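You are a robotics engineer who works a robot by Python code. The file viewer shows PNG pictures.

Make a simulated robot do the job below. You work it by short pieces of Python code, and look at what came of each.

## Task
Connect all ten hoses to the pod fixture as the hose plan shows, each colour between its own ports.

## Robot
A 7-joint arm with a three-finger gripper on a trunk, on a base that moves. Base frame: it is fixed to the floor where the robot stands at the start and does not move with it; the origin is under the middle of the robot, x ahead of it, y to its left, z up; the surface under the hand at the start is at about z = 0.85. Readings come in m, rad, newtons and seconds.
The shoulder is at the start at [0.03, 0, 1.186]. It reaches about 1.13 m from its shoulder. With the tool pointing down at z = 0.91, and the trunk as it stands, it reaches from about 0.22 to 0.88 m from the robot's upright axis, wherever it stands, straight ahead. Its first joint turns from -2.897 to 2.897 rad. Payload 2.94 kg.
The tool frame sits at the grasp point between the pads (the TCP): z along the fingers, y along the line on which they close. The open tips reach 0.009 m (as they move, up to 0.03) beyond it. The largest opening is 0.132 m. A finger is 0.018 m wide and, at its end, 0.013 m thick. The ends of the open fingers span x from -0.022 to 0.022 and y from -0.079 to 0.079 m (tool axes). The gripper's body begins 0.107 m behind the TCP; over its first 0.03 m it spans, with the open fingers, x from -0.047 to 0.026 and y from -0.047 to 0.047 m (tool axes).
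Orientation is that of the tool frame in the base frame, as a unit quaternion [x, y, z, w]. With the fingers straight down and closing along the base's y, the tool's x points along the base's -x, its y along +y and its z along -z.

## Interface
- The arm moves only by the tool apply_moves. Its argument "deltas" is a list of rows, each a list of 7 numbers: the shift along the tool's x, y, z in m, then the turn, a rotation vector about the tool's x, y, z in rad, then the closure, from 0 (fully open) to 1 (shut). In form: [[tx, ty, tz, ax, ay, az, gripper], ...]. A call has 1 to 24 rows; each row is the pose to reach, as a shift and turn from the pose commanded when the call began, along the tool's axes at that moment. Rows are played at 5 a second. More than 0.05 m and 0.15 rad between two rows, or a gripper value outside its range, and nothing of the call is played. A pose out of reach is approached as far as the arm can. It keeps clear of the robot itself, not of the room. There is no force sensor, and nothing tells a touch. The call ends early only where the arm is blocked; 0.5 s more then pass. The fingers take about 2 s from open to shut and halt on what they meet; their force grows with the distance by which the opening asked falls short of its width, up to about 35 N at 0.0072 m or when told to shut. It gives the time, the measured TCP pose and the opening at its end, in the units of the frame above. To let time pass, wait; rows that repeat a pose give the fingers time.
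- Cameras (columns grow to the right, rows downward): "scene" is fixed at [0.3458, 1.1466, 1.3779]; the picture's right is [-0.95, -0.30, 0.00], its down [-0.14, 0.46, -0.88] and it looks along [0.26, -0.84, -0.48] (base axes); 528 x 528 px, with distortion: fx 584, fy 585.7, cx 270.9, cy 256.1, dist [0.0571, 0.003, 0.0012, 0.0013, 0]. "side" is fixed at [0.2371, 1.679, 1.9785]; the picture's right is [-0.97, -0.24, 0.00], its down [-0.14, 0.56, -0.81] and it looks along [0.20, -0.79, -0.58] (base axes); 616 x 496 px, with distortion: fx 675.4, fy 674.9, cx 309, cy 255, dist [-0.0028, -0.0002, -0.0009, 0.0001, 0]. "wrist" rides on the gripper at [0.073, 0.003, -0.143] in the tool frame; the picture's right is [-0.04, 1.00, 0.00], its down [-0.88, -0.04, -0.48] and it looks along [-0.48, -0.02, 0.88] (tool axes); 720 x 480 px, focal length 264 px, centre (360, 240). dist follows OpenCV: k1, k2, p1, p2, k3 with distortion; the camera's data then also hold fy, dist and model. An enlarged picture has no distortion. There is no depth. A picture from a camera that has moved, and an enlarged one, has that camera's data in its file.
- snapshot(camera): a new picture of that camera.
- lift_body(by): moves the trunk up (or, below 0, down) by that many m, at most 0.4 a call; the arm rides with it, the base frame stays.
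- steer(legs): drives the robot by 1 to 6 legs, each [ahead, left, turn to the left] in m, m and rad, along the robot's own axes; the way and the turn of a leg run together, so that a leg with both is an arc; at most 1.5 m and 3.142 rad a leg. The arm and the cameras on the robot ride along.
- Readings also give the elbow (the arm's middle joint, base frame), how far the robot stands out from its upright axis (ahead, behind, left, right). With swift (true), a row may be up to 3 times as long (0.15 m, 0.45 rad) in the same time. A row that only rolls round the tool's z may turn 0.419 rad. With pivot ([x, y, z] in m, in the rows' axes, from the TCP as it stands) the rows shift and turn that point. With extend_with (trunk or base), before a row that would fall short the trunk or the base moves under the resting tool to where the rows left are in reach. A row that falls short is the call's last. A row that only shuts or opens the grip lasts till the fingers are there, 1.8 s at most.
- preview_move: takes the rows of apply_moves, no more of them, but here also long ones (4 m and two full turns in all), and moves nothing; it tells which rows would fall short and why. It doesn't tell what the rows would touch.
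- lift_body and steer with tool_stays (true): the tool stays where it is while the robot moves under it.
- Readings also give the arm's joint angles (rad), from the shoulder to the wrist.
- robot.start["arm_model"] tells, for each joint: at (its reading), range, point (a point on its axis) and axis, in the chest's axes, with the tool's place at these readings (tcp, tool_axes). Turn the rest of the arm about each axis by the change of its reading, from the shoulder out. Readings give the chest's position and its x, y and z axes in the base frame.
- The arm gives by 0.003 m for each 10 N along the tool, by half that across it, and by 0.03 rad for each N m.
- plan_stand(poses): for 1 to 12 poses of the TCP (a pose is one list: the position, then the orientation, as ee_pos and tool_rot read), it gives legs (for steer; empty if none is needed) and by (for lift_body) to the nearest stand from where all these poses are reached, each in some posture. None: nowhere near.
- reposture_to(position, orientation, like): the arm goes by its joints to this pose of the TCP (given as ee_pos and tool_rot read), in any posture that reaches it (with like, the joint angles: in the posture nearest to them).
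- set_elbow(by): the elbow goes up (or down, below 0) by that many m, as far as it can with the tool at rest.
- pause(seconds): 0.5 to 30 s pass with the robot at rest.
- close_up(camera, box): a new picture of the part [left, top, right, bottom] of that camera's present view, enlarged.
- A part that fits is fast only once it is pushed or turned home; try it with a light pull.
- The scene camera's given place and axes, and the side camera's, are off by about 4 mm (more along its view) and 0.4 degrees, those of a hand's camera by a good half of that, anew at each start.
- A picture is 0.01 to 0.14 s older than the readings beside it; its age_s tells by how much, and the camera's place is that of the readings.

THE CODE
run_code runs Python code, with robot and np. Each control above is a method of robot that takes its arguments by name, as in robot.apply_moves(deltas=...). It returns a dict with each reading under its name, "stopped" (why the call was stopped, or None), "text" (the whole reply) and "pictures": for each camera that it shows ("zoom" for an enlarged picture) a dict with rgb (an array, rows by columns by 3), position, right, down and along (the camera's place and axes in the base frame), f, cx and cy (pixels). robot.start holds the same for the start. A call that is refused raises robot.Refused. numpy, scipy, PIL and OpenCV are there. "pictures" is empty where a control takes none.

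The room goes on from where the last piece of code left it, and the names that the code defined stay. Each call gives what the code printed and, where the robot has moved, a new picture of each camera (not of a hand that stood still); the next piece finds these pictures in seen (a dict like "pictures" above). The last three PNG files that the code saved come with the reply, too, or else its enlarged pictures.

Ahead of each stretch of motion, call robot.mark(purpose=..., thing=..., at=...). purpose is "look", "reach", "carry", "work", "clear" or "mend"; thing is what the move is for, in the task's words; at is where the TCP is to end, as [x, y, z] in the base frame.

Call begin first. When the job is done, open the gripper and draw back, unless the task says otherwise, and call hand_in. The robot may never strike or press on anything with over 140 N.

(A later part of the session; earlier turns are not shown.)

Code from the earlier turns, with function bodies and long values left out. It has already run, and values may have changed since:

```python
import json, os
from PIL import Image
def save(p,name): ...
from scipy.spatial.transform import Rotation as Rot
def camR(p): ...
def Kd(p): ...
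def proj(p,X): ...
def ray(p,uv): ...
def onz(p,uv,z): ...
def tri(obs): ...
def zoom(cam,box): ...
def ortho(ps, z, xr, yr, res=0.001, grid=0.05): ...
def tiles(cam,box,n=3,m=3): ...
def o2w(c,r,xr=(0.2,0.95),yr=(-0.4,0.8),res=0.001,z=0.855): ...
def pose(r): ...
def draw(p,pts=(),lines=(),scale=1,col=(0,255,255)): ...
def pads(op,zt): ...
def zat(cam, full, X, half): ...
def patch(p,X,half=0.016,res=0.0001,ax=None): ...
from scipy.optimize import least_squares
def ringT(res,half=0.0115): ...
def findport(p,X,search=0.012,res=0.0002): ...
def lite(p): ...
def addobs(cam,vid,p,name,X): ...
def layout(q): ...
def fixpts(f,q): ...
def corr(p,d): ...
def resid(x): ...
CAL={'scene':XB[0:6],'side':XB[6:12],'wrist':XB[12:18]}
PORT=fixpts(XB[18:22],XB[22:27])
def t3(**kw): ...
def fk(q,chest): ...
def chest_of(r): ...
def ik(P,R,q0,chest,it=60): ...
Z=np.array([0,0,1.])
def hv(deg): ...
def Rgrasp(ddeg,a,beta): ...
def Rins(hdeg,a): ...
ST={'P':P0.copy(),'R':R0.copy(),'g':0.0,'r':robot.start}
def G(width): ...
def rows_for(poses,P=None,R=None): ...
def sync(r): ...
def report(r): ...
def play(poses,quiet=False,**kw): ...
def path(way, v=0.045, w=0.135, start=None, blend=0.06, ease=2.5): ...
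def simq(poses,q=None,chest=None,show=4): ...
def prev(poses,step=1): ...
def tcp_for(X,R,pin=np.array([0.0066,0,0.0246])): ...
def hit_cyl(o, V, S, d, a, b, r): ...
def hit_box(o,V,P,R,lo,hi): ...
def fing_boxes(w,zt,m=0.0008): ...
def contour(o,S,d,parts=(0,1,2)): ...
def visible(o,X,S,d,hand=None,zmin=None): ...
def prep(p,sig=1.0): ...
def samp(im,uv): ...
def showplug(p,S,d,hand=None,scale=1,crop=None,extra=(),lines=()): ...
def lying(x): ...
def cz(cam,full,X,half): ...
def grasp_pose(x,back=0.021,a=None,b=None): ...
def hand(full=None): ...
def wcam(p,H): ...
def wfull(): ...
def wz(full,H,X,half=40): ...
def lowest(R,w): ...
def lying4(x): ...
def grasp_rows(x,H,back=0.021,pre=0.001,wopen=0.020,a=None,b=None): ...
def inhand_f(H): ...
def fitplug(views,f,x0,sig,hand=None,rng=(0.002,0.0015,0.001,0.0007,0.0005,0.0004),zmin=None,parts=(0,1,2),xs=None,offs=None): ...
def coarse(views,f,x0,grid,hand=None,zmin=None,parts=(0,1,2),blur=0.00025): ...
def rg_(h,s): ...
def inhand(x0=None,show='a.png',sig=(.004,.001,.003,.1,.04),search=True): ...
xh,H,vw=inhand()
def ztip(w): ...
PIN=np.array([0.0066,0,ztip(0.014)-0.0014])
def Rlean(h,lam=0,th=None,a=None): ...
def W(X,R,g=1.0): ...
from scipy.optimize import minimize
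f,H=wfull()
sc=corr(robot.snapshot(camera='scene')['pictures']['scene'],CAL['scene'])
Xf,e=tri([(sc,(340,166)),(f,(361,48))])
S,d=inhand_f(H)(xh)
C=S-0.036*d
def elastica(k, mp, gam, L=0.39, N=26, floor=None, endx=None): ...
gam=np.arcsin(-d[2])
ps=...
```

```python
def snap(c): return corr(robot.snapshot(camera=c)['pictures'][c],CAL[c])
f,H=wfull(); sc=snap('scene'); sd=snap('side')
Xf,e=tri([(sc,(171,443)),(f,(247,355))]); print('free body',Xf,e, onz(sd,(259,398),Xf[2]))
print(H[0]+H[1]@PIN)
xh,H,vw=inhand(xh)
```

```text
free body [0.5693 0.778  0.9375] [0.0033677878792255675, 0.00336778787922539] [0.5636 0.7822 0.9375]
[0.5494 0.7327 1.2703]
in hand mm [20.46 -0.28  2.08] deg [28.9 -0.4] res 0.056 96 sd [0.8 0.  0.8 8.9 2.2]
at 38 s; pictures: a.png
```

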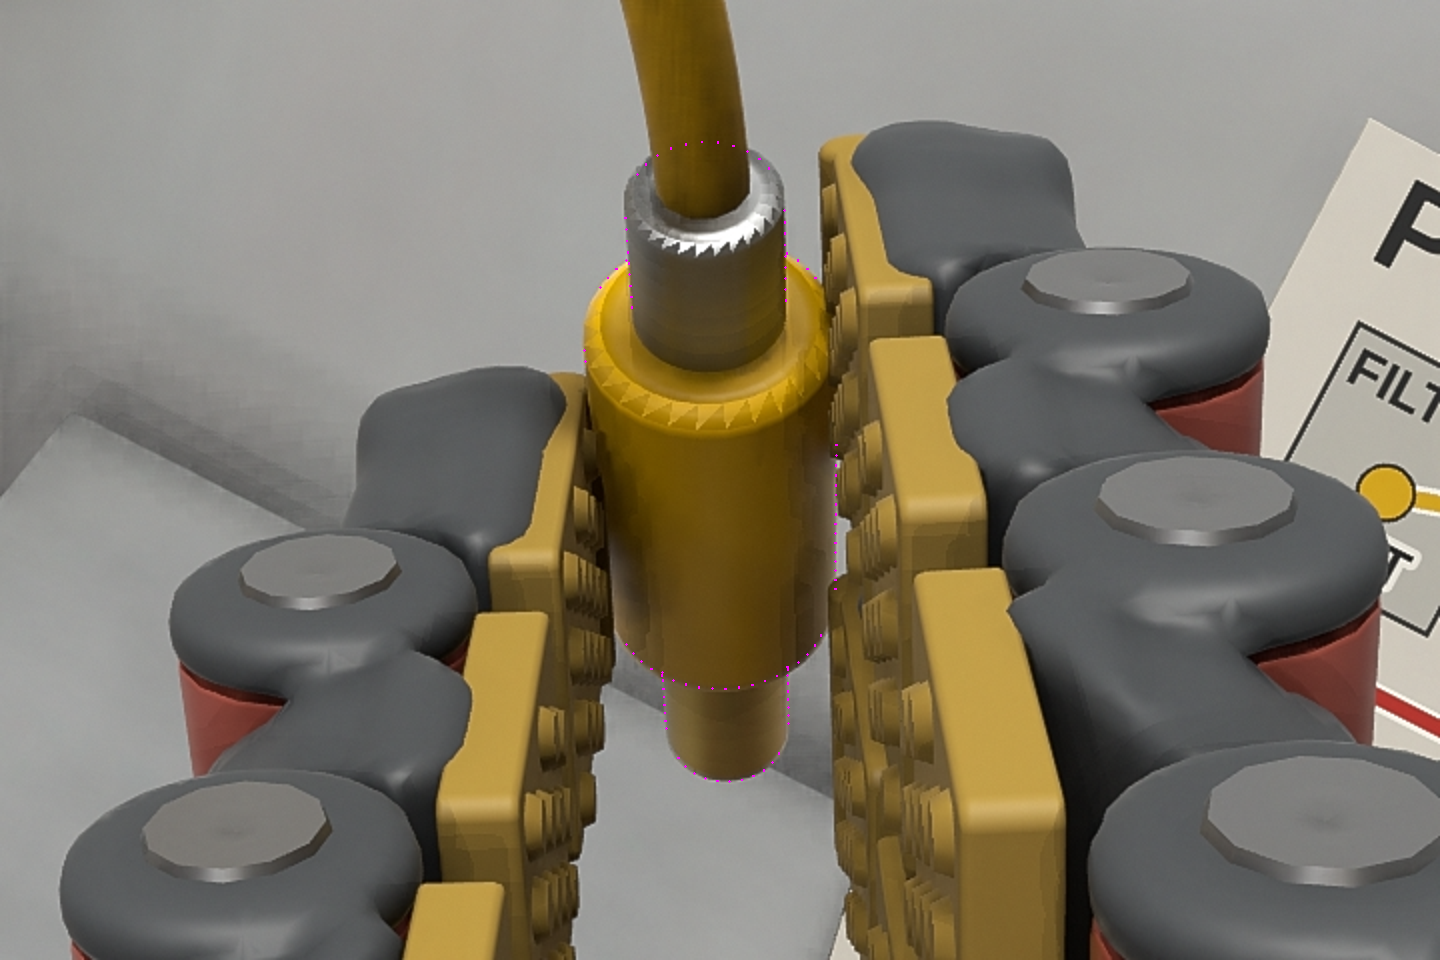

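```python
I3=(np.zeros(3),np.eye(3))
def plug_tool(xh): return inhand_f(I3)(xh)
def R_upright(h,xh):
    R=Rins(h,np.degrees(xh[3])); S,d=plug_tool(xh); dw=R@d; ax=np.cross(dw,-Z)
    return Rot.from_rotvec(ax).as_matrix()@R
def at_port(k,h,xh,gap):
    # tool pose with the plug's tip 'gap' above the port
    R=R_upright(h,xh); S,d=plug_tool(xh); return PORT[k]+Z*(gap+0.0148)-R@S,R,1.0
off=ST['P']-H[0]
Ph,Rh,_=at_port('VAC',10,xh,0.022)
ps=path([W([0.475,0.762,1.235],Rlean(370,30,130)),W([0.47,0.765,1.20],Rlean(370,30,130)),W([0.55,0.72,1.15],Rlean(370,20,135)),W([0.66,0.625,1.04],Rlean(370,8,135)),(Ph+off+Z*0.03,Rh,1),(Ph+off,Rh,1)],ease=4,blend=0.04,v=0.03); simq(ps); prev(ps,2)
r=play(ps)
```

```text
0 [0.5213 0.7283 1.2684] [-1.14 -0.12  0.77  1.61 -1.68  1.1  -1.36] 
4 [0.4527 0.7573 1.2315] [-1.3  -0.07  0.81  1.6  -1.6   1.22 -1.29] 
8 [0.5078 0.7255 1.1611] [-1.15 -0.08  0.9   1.62 -1.74  1.06 -1.04] 
12 [0.5839 0.6645 1.0935] [-0.91 -0.08  1.01  1.61 -1.99  0.85 -0.8 ] 
16 [0.6575 0.6016 1.0241] [-0.67 -0.04  1.14  1.49 -2.32  0.67 -0.52] 
20 [0.695  0.5703 0.9642] [-0.55  0.05  1.23  1.36 -2.55  0.61 -0.32] 
21 [0.695  0.5702 0.9605] [-0.55  0.05  1.23  1.35 -2.55  0.62 -0.32] 
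every row is in reach
t 47.0 pos [0.6945 0.5724 0.9614] err mm [-0.5  2.2  0.9] rot mrad [-4.8  1.4 -0.3] w 0.0142 q [-0.56, 0.054, 1.208, 1.386, -2.541, 0.63, -0.321] stopped None
at 47 s; pictures: scene, wrist, side
```

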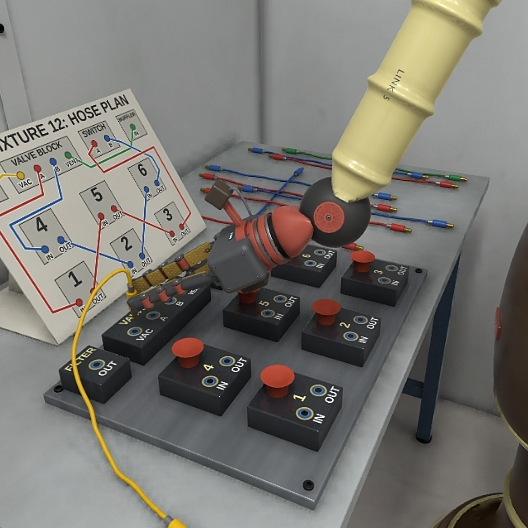

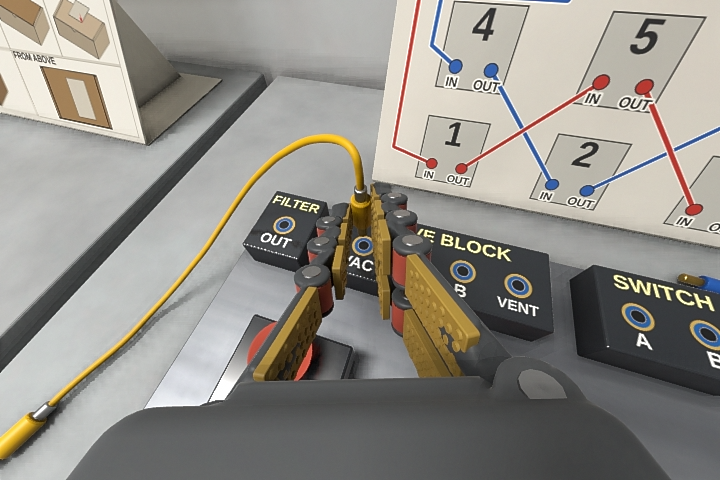

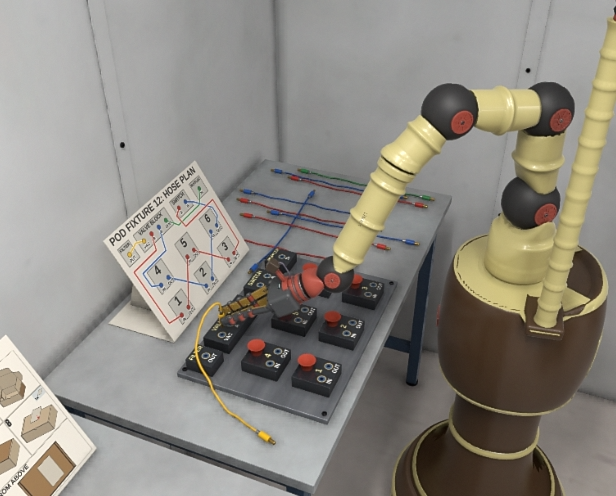

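```python
DONE=set()
def locate(skip=(),search=0.005,minscore=0.8,maxn=8,verbose=True):
    f,H=wfull(); obs=[]; cand=[]
    for k,X in PORT.items():
        if k in DONE or k in skip: continue
        c=camR(f)@(X-f['position'])
        if c[2]<0.05: continue
        u,v=proj(f,X)[0]
        if 15<u<705 and 15<v<375: cand.append((np.linalg.norm(X-H[0]-H[1]@PIN),k))
    for _,k in sorted(cand)[:maxn]:
        z=wz(f,H,PORT[k]); X,s=findport(z,PORT[k],search)
        if verbose: print(k,np.round((X-PORT[k])*1e3,1)[:2],round(s,2),end='; ')
        if s>minscore:
            c=camR(z)@(X-z['position']); obs.append((k,c[:2]/c[2],s))
    def Hx(x): return H[0]+x[:3],Rot.from_rotvec(x[3:]).as_matrix()@H[1]
    def res(x):
        q=wcam(f,Hx(x)); out=[]
        for k,n,s in obs:
            c=camR(q)@(PORT[k]-q['position']); out+=list((c[:2]/c[2]-n)*c[2]/(0.00012 if s>0.92 else 0.0003))
        return np.r_[out,x[:3]/0.002,x[3:]/0.004]
    s=least_squares(res,np.zeros(6),x_scale=1e-3); print('\ncorr mm',np.round(s.x[:3]*1e3,1),'mrad',np.round(s.x[3:]*1e3,1),'rms',np.round(np.sqrt(np.mean(s.fun**2)),2),len(obs))
    locate.obs=(H,obs)
    return Hx(s.x),f
Hf,f=locate()
xh,H,vw=inhand(xh)
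S,d=inhand_f(Hf)(xh); tip=S+0.0148*d; print('tip-port mm',(tip-PORT['VAC'])*1e3,'d',d)
sf=robot.snapshot(camera='scene')['pictures']['scene']; vs=cz('scene',sf,tip,44); print(findport(vs,PORT['VAC'],0.004),PORT['VAC'])
showplug(vs,S,d,scale=2,extra=[PORT['VAC']]).save('b.png')
vs2=cz('side',robot.snapshot(camera='side')['pictures']['side'],tip,41); showplug(vs2,S,d,scale=2,extra=[PORT['VAC']]).save('c.png')
```

```text
VAC [ 1.6 -1.7] 0.85; VA [5.  4.4] 0.05; F [ 1.7 -2.5] 0.96; VB [ 1.6 -1.1] 0.97; VENT [ 1.6 -0.9] 0.96; SA [ 1.6 -0.4] 0.95; 
corr mm [-2.5  1.5  1.5] mrad [1.3 0.3 2.1] rms 0.45 5
in hand mm [19.43 -0.27  1.17] deg [29.2 -0.3] res 0.057 93 sd [0.8 0.  0.7 9.  2.3]
tip-port mm [-3.4322 -0.1554 24.0748] d [ 0.0041 -0.0052 -1.    ]
(array([0.7208, 0.578 , 0.897 ]), 0.9671997427940369) [0.7209 0.578  0.897 ]
at 47 s; pictures: a.png, b.png, c.png
```

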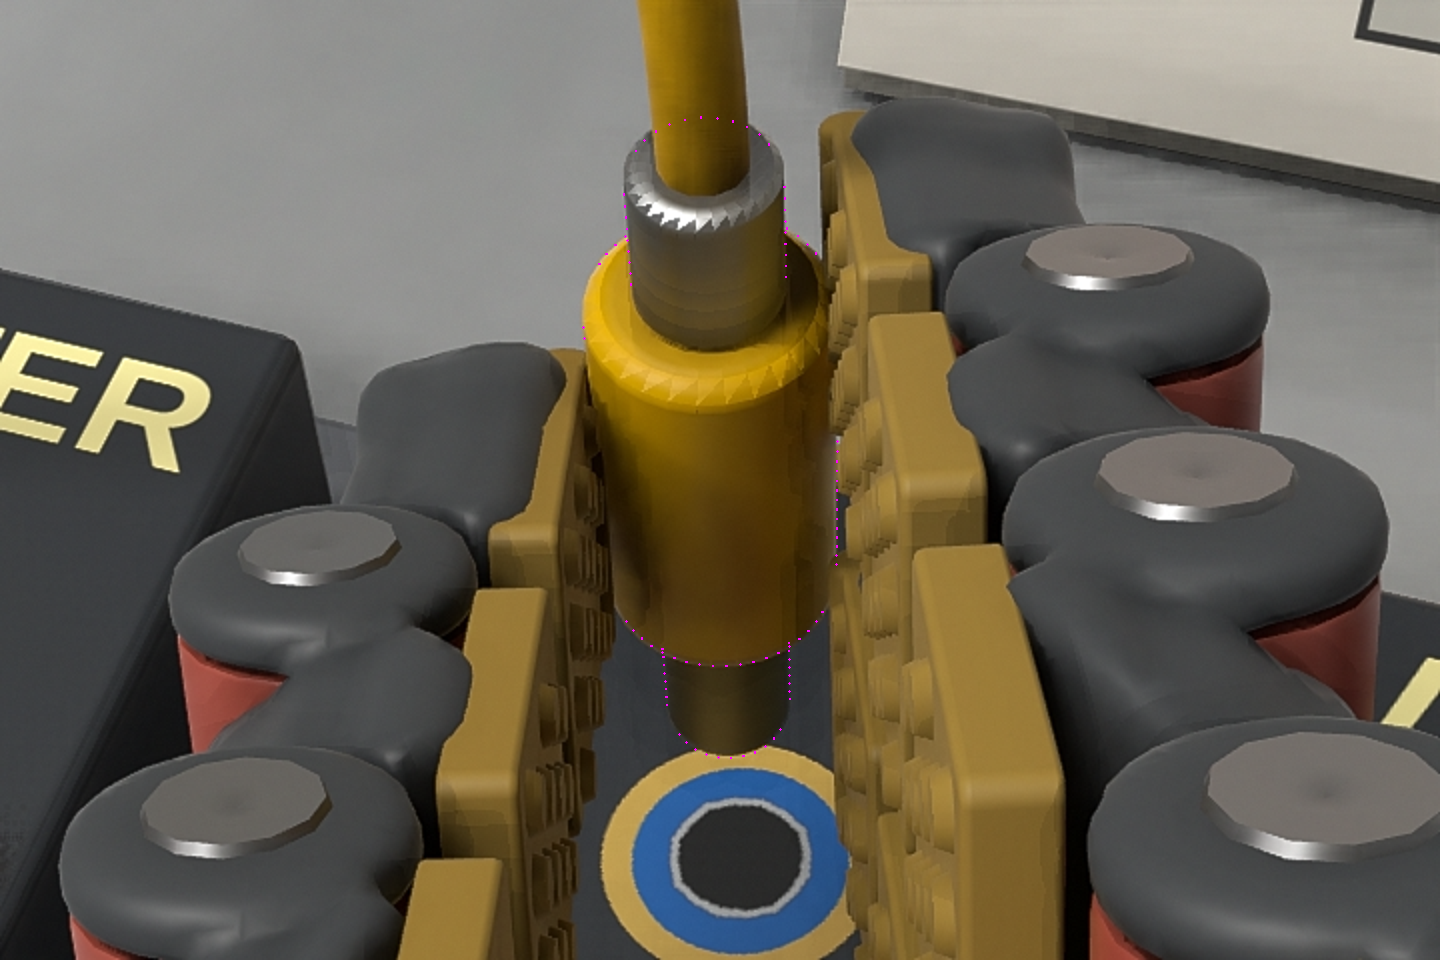

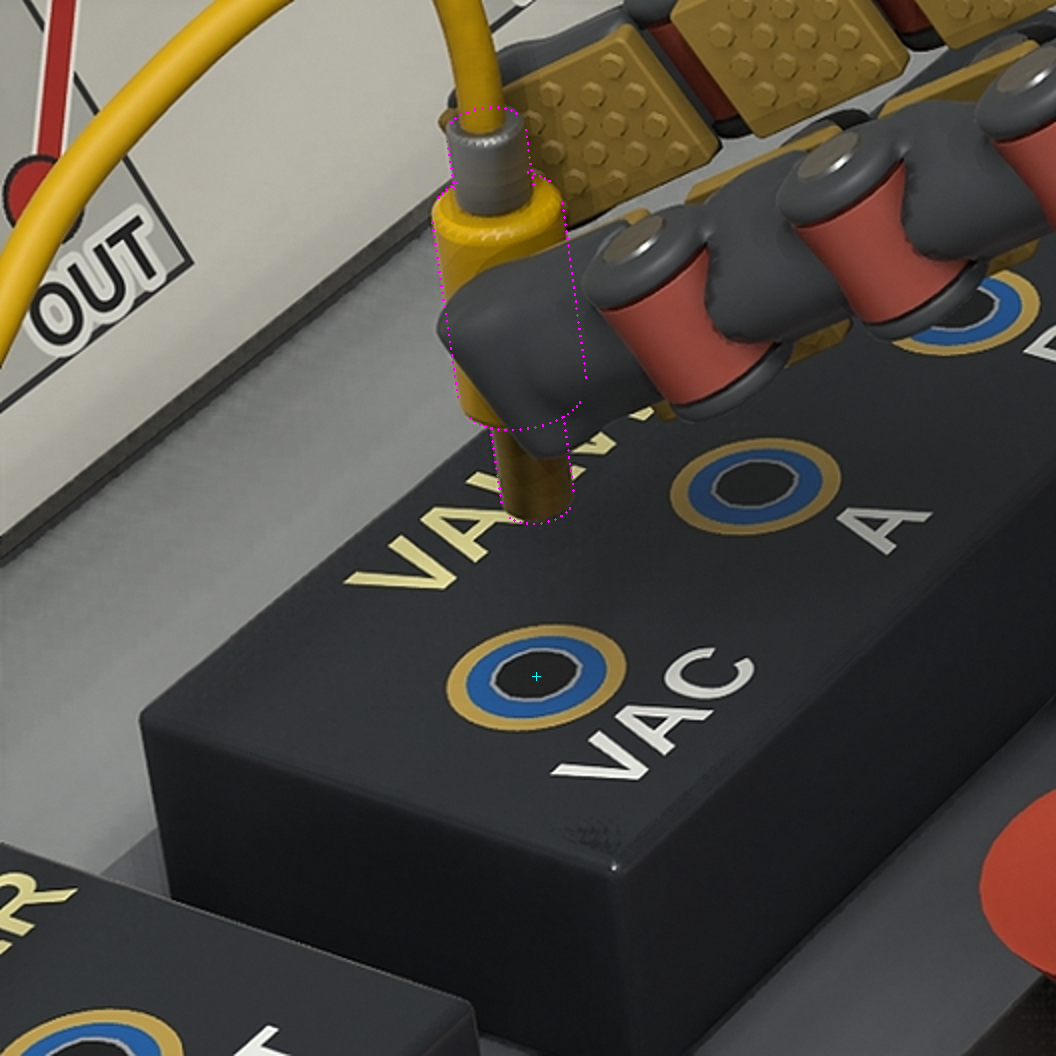

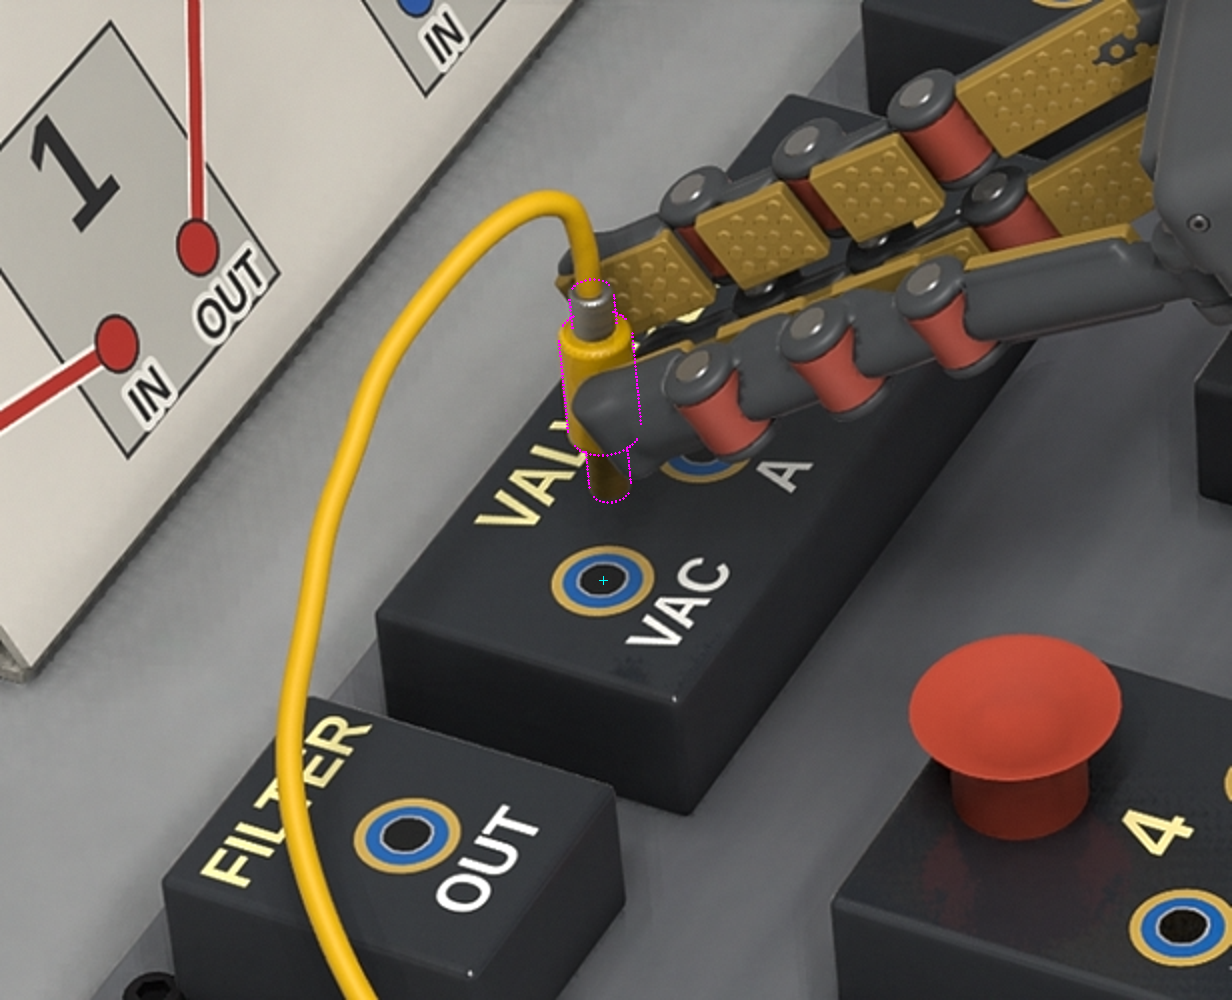

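```python
def measure(k,xh,show=True,search=False,cams=('scene','side'),zmin=None,wr=True,sig=(.003,.001,.002,.06,.03),wd=0.0148,**kw):
    Hf,f=locate(**kw); F=inhand_f(Hf); S,d=F(xh); H=hand(robot.snapshot(camera='wrist')['pictures']['wrist'])
    raw=zat('wrist',f,inhand_f(H)(xh)[0]-0.008*d,40); views=[wcam(raw,Hf)] if wr else []
    for c in cams: views.append(cz(c,robot.snapshot(camera=c)['pictures'][c],S,44 if c=='scene' else 41))
    hd=(Hf[0],Hf[1],wd,0.0274); zmin=PORT[k][2]+0.001 if zmin is None else zmin
    xs=coarse(views,F,xh,[rg_(.004,.001),[0],rg_(.002,.001),rg_(.09,.03),[0]],hand=hd,zmin=zmin) if search else xh
    x,e,n=fitplug(views,F,xh,sig,hand=hd,xs=xs,rng=(0.0012,0.0008,0.0006,0.0005,0.0004),zmin=zmin)
    S,d=F(x); tip=S+0.0148*d
    print('in hand',np.round(x[:3]*1e3,1),np.round(np.degrees(x[3:]),1),'res %.2f'%e,n,'| tip-port mm',np.round((tip-PORT[k])*1e3,2),'tilt deg',np.round(np.degrees(d[:2]),1))
    if show:
        ims=[]
        for p in views:
            I=showplug(p,S,d,hand=hd,scale=2,extra=[PORT[k]]); u,v=proj(p,S-0.006*d)[0]*2; hh=0.04*p['f']/((S-p['position'])@p['along'])*2
            ims.append(np.array(I.crop((int(u-hh*.8),int(v-hh),int(u+hh*.8),int(v+hh))).resize((480,600),Image.LANCZOS)))
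        Image.fromarray(np.hstack(ims)).save('m.png')
    return x,Hf,S,d
def shift(dv,g=None,R=None): return (ST['P']+np.array(dv,float),ST['R'] if R is None else R,ST['g'] if g is None else g)
xh,Hf,S,d=measure('VAC',xh,show=False,verbose=False)
tip=S+0.0148*d; dv=PORT['VAC']+Z*0.003-tip
r=play(path([shift(dv*[1,1,0.5]),shift(dv)],v=0.012,ease=1.5))
xh,Hf,S,d=measure('VAC',xh)
```

```text
corr mm [-2.5  1.5  1.5] mrad [1.3 0.3 2.1] rms 0.45 5
in hand [19.2 -0.3  1.2] [29.2 -0.3] res 0.01 255 | tip-port mm [-3.48 -0.2  24.29] tilt deg [ 0.2 -0.3]
t 48.7 pos [0.698  0.5739 0.941 ] err mm [-0.5  3.5  1.8] rot mrad [-4.8  1.4 -0.3] w 0.0142 q [-0.557, 0.101, 1.223, 1.347, -2.562, 0.649, -0.298] stopped None
VAC [ 1.6 -0.6] 0.63; VA [ 4.2 -3.5] 0.14; F [ 1.7 -1.1] 0.96; VB [ 1.4 -0.7] 0.96; VENT [ 1.4 -0.6] 0.96; SA [ 1.2 -0.6] 0.95; 
corr mm [-1.8  0.7  0.4] mrad [1.4 0.1 2.9] rms 0.35 4
in hand [19.5 -0.3  1. ] [29.2 -0.3] res 0.01 251 | tip-port mm [0.51 0.99 3.55] tilt deg [ 0.2 -0.3]
at 49 s; pictures: scene, wrist, side, m.png
```

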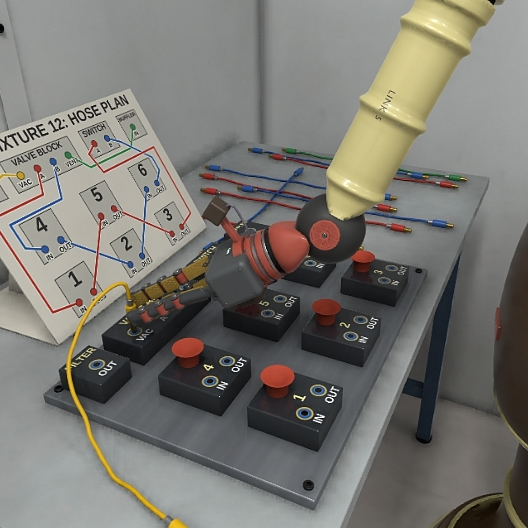

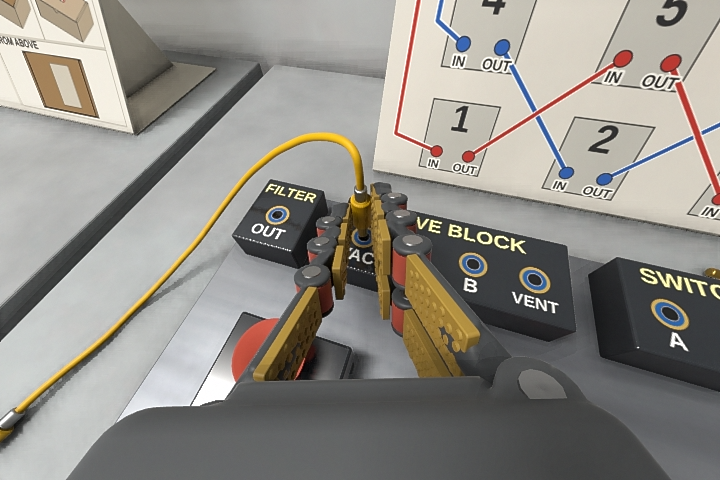

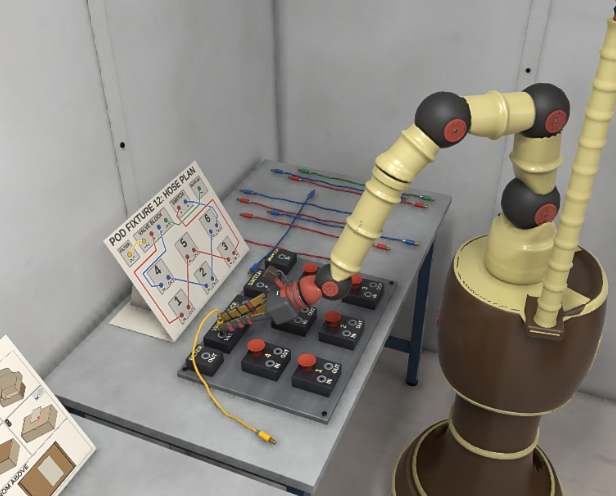

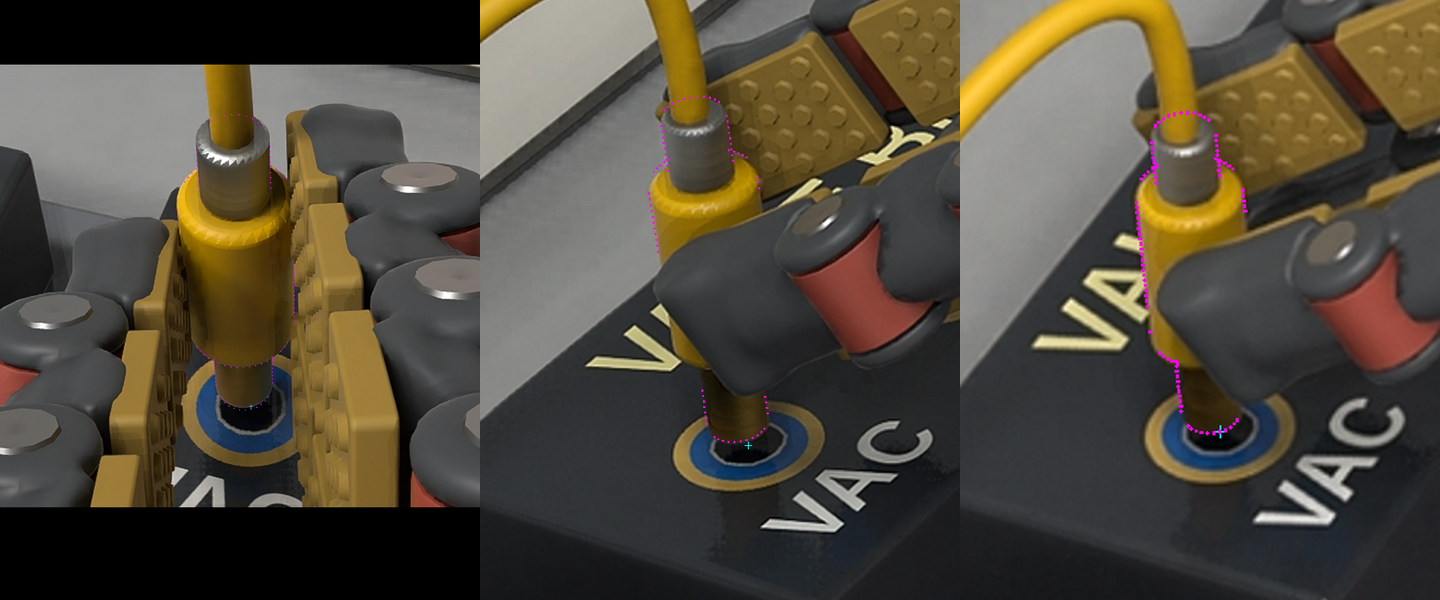

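```python
tip=S+0.0148*d; e=PORT['VAC']-tip
robot.mark(purpose='work',thing='push yellow plug into VAC',at=[float(v) for v in ST['P']+e-Z*0.0148])
r=play([shift(e+Z*z) for z in(0.002,0.0005,-0.002,-0.005,-0.0075)])
xh,Hf,S,d=measure('VAC',xh,search=True)
```

```text
t 49.9 pos [0.6962 0.5725 0.9318] err mm [-1.8  3.   3.6] rot mrad [-0.7 -5.4  1.8] w 0.0142 q [-0.555, 0.117, 1.236, 1.333, -2.578, 0.667, -0.279] stopped None
VAC [ 0.2 -0.9] 0.45; VA [ 0.2 -1.4] 0.18; F [ 0.2 -1.8] 0.96; VB [ 0.1 -0.3] 0.96; VENT [0.1 0.1] 0.95; SA [0.1 0.9] 0.95; 
corr mm [-1.2  0.8  1.5] mrad [-0.1  0.   2. ] rms 0.32 4
in hand [19.3 -0.3  1.2] [28.7 -0.4] res 0.01 199 | tip-port mm [-0.25  0.01 -4.41] tilt deg [ 0.1 -0.2]
at 50 s; pictures: scene, wrist, side, m.png
```

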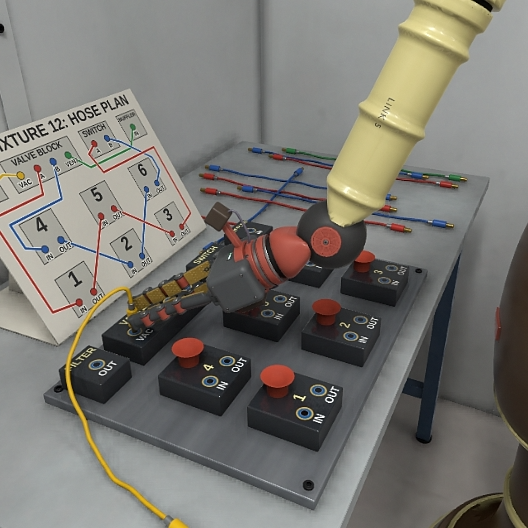

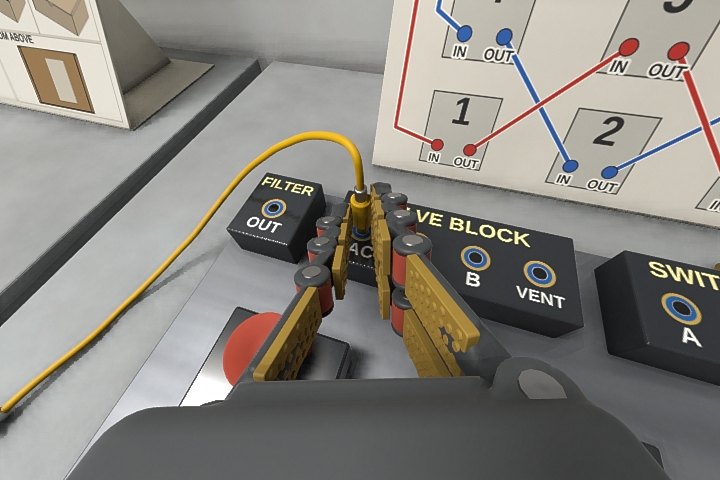

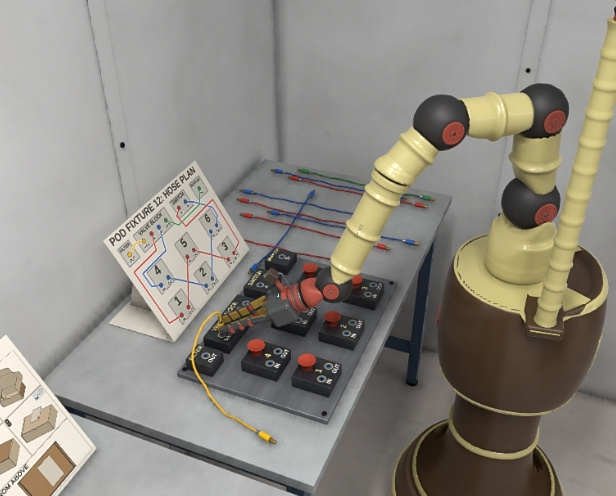

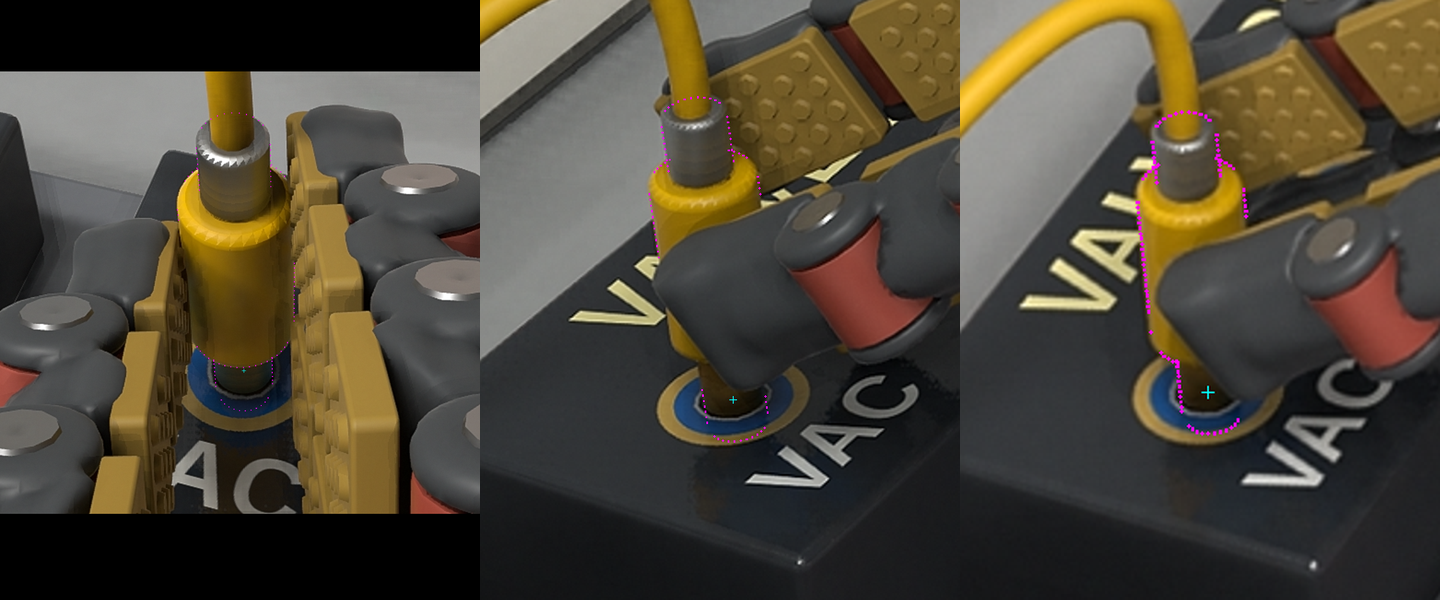

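```python
r=play([shift(Z*z) for z in(-0.002,-0.0035)])
xh,Hf,S,d=measure('VAC',xh,search=True,verbose=False)
print('finger corner above block mm',((Hf[0]+Hf[1]@np.array([-.022,.007,.0274]))[2]-0.897)*1e3)
```

```text
t 50.6 pos [0.6967 0.5728 0.93  ] err mm [-1.3  3.3  5.3] rot mrad [-2.4 -5.6  0.8] w 0.0142 q [-0.557, 0.126, 1.237, 1.326, -2.58, 0.672, -0.278] stopped None

corr mm [-1.4  0.4  1.1] mrad [ 0.5 -0.   2.2] rms 0.29 4
in hand [19.3 -0.3  1.1] [28.6 -0.3] res 0.00 187 | tip-port mm [-0.25 -0.04 -7.12] tilt deg [ 0.1 -0.3]
finger corner above block mm 1.201881816808248
at 51 s; pictures: scene, wrist, side, m.png
```

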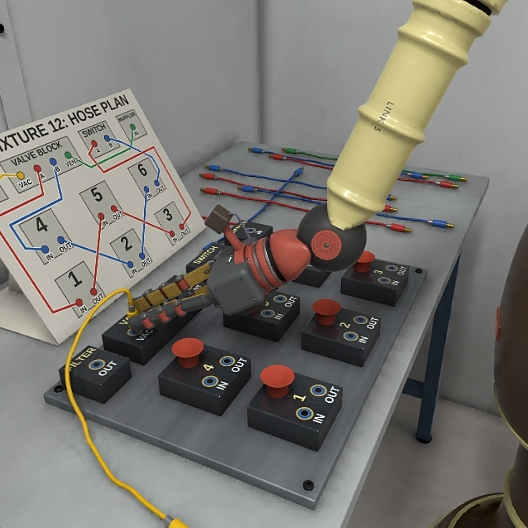

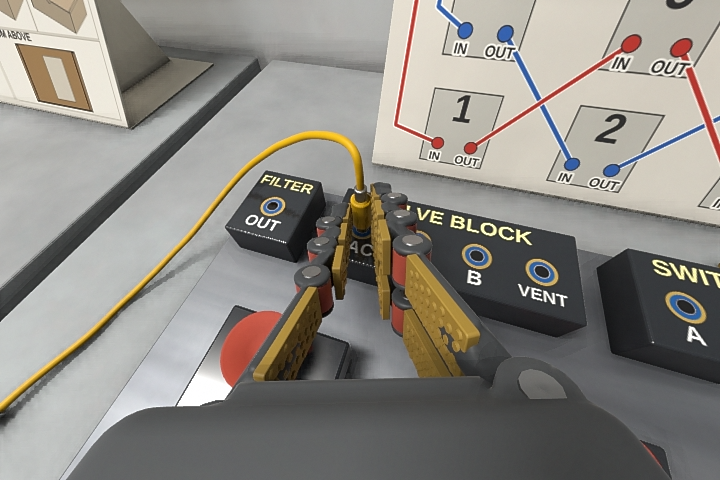

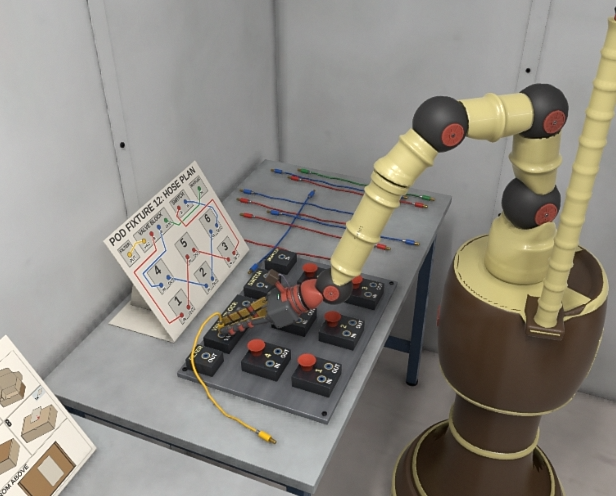

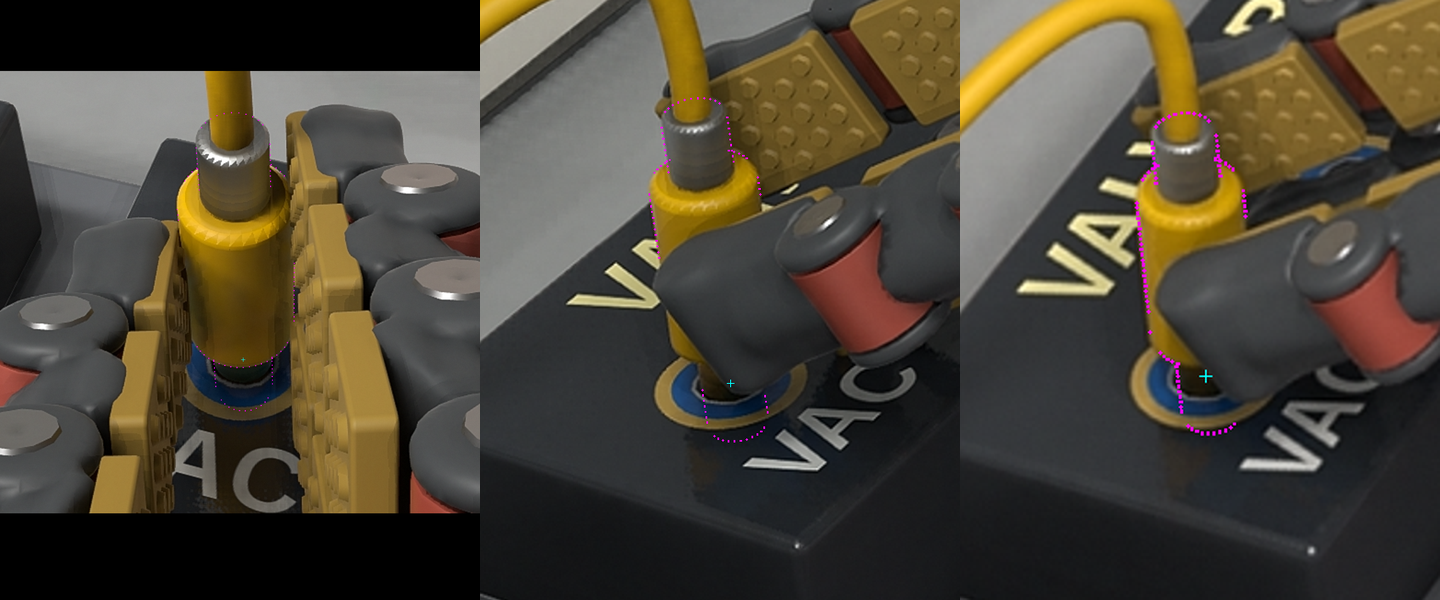

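```python
r=play([shift(Z*0.0037)])
xh,Hf,S,d=measure('VAC',xh,verbose=False)
```

```text
t 51.0 pos [0.6969 0.5728 0.9301] err mm [-1.1  3.3  1.7] rot mrad [-3.8 -1.2  2.5] w 0.0142 q [-0.555, 0.122, 1.236, 1.33, -2.578, 0.667, -0.281] stopped None

corr mm [-1.4  0.8  0.8] mrad [0.6 0.  1.2] rms 0.26 4
in hand [19.3 -0.3  1. ] [28.8 -0.3] res 0.01 184 | tip-port mm [-0.24 -0.05 -7.12] tilt deg [ 0.  -0.3]
at 51 s; pictures: scene, wrist, side, m.png
```

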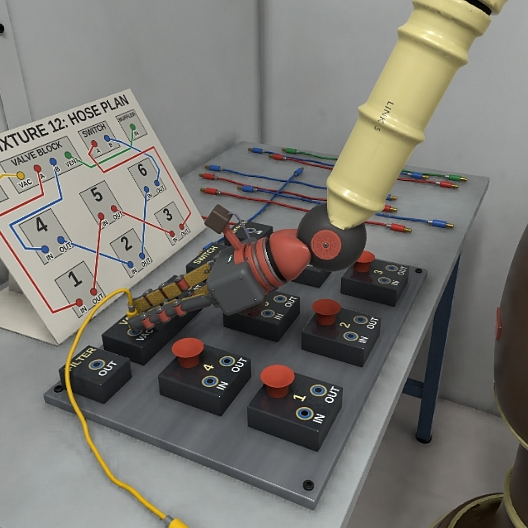

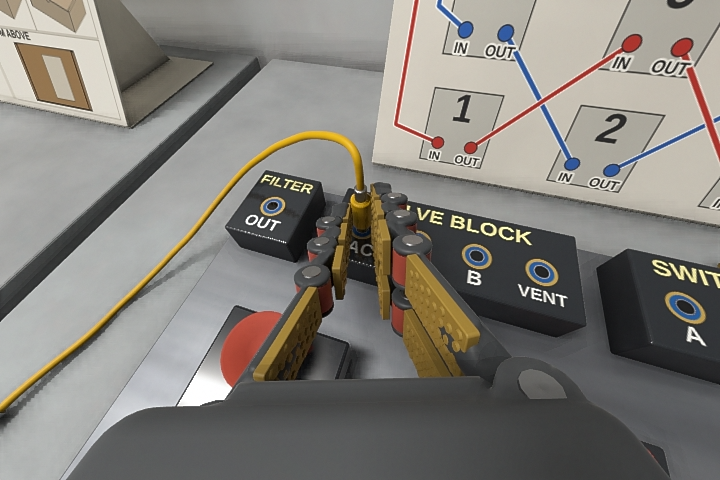

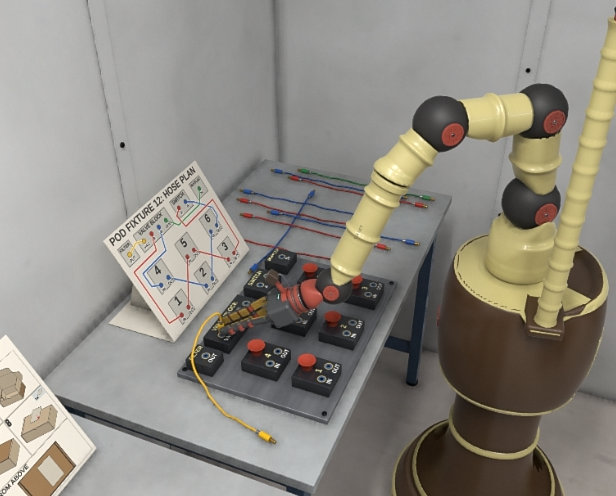

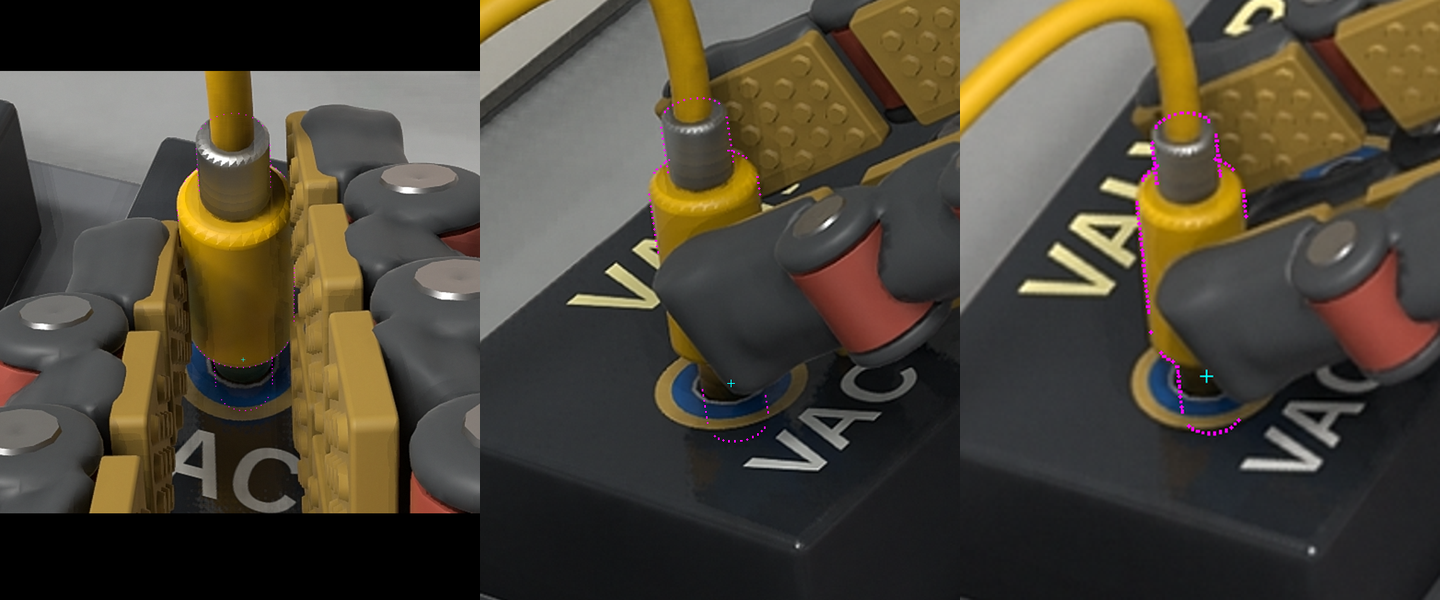

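```python
def hdir(): z=ST['R'][:,2]*[1,1,0]; return z/np.linalg.norm(z)
h=hdir(); up=0.009; fw=0.010; gO=G(0.019)
dv=Z*up+h*fw
r=play([shift(0*dv,gO),shift(0.5*dv,gO),shift(dv,gO),shift(dv,1.0)])
x2=xh+[up,0,-fw,0,0]
x2,Hf,S,d=measure('VAC',x2,search=True,verbose=False)
os.replace('m.png','m1.png')
rem=S[2]-0.897; print('remaining',rem)
r=play([shift(-Z*z) for z in np.linspace(0,rem+0.0055,5)[1:]])
x2,Hf,S,d=measure('VAC',x2,search=True,verbose=False)
print('finger corner above block mm',((Hf[0]+Hf[1]@np.array([-.022,.007,.0274]))[2]-0.897)*1e3)
```

```text
t 53.6 pos [0.7063 0.5729 0.9381] err mm [-1.6  1.7  0.7] rot mrad [-5.9  3.1  1.5] w 0.0142 q [-0.548, 0.124, 1.215, 1.325, -2.569, 0.639, -0.3] stopped None

corr mm [-1.4  1.5  1.5] mrad [1. 0. 3.] rms 0.41 4
in hand [27.8  0.1 -8.5] [29.  -1.6] res 0.02 146 | tip-port mm [-0.29  0.01 -7.06] tilt deg [-0.3  0.9]
remaining 0.007756515225849969
t 54.8 pos [0.7069 0.5747 0.9313] err mm [-1.   3.5  7.2] rot mrad [-2.7 -5.6  5.2] w 0.0135 q [-0.548, 0.148, 1.222, 1.306, -2.578, 0.654, -0.29] stopped None

corr mm [-1.8  0.3  0.2] mrad [-0.4  0.3  0.6] rms 0.26 4
in hand [32.1 -0.  -9.4] [30.6 -1.6] res 0.06 66 | tip-port mm [  0.7    0.71 -19.4 ] tilt deg [1.8 1.2]
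finger corner above block mm 2.042235397269776
at 55 s; pictures: scene, wrist, side, m1.png, m.png
```

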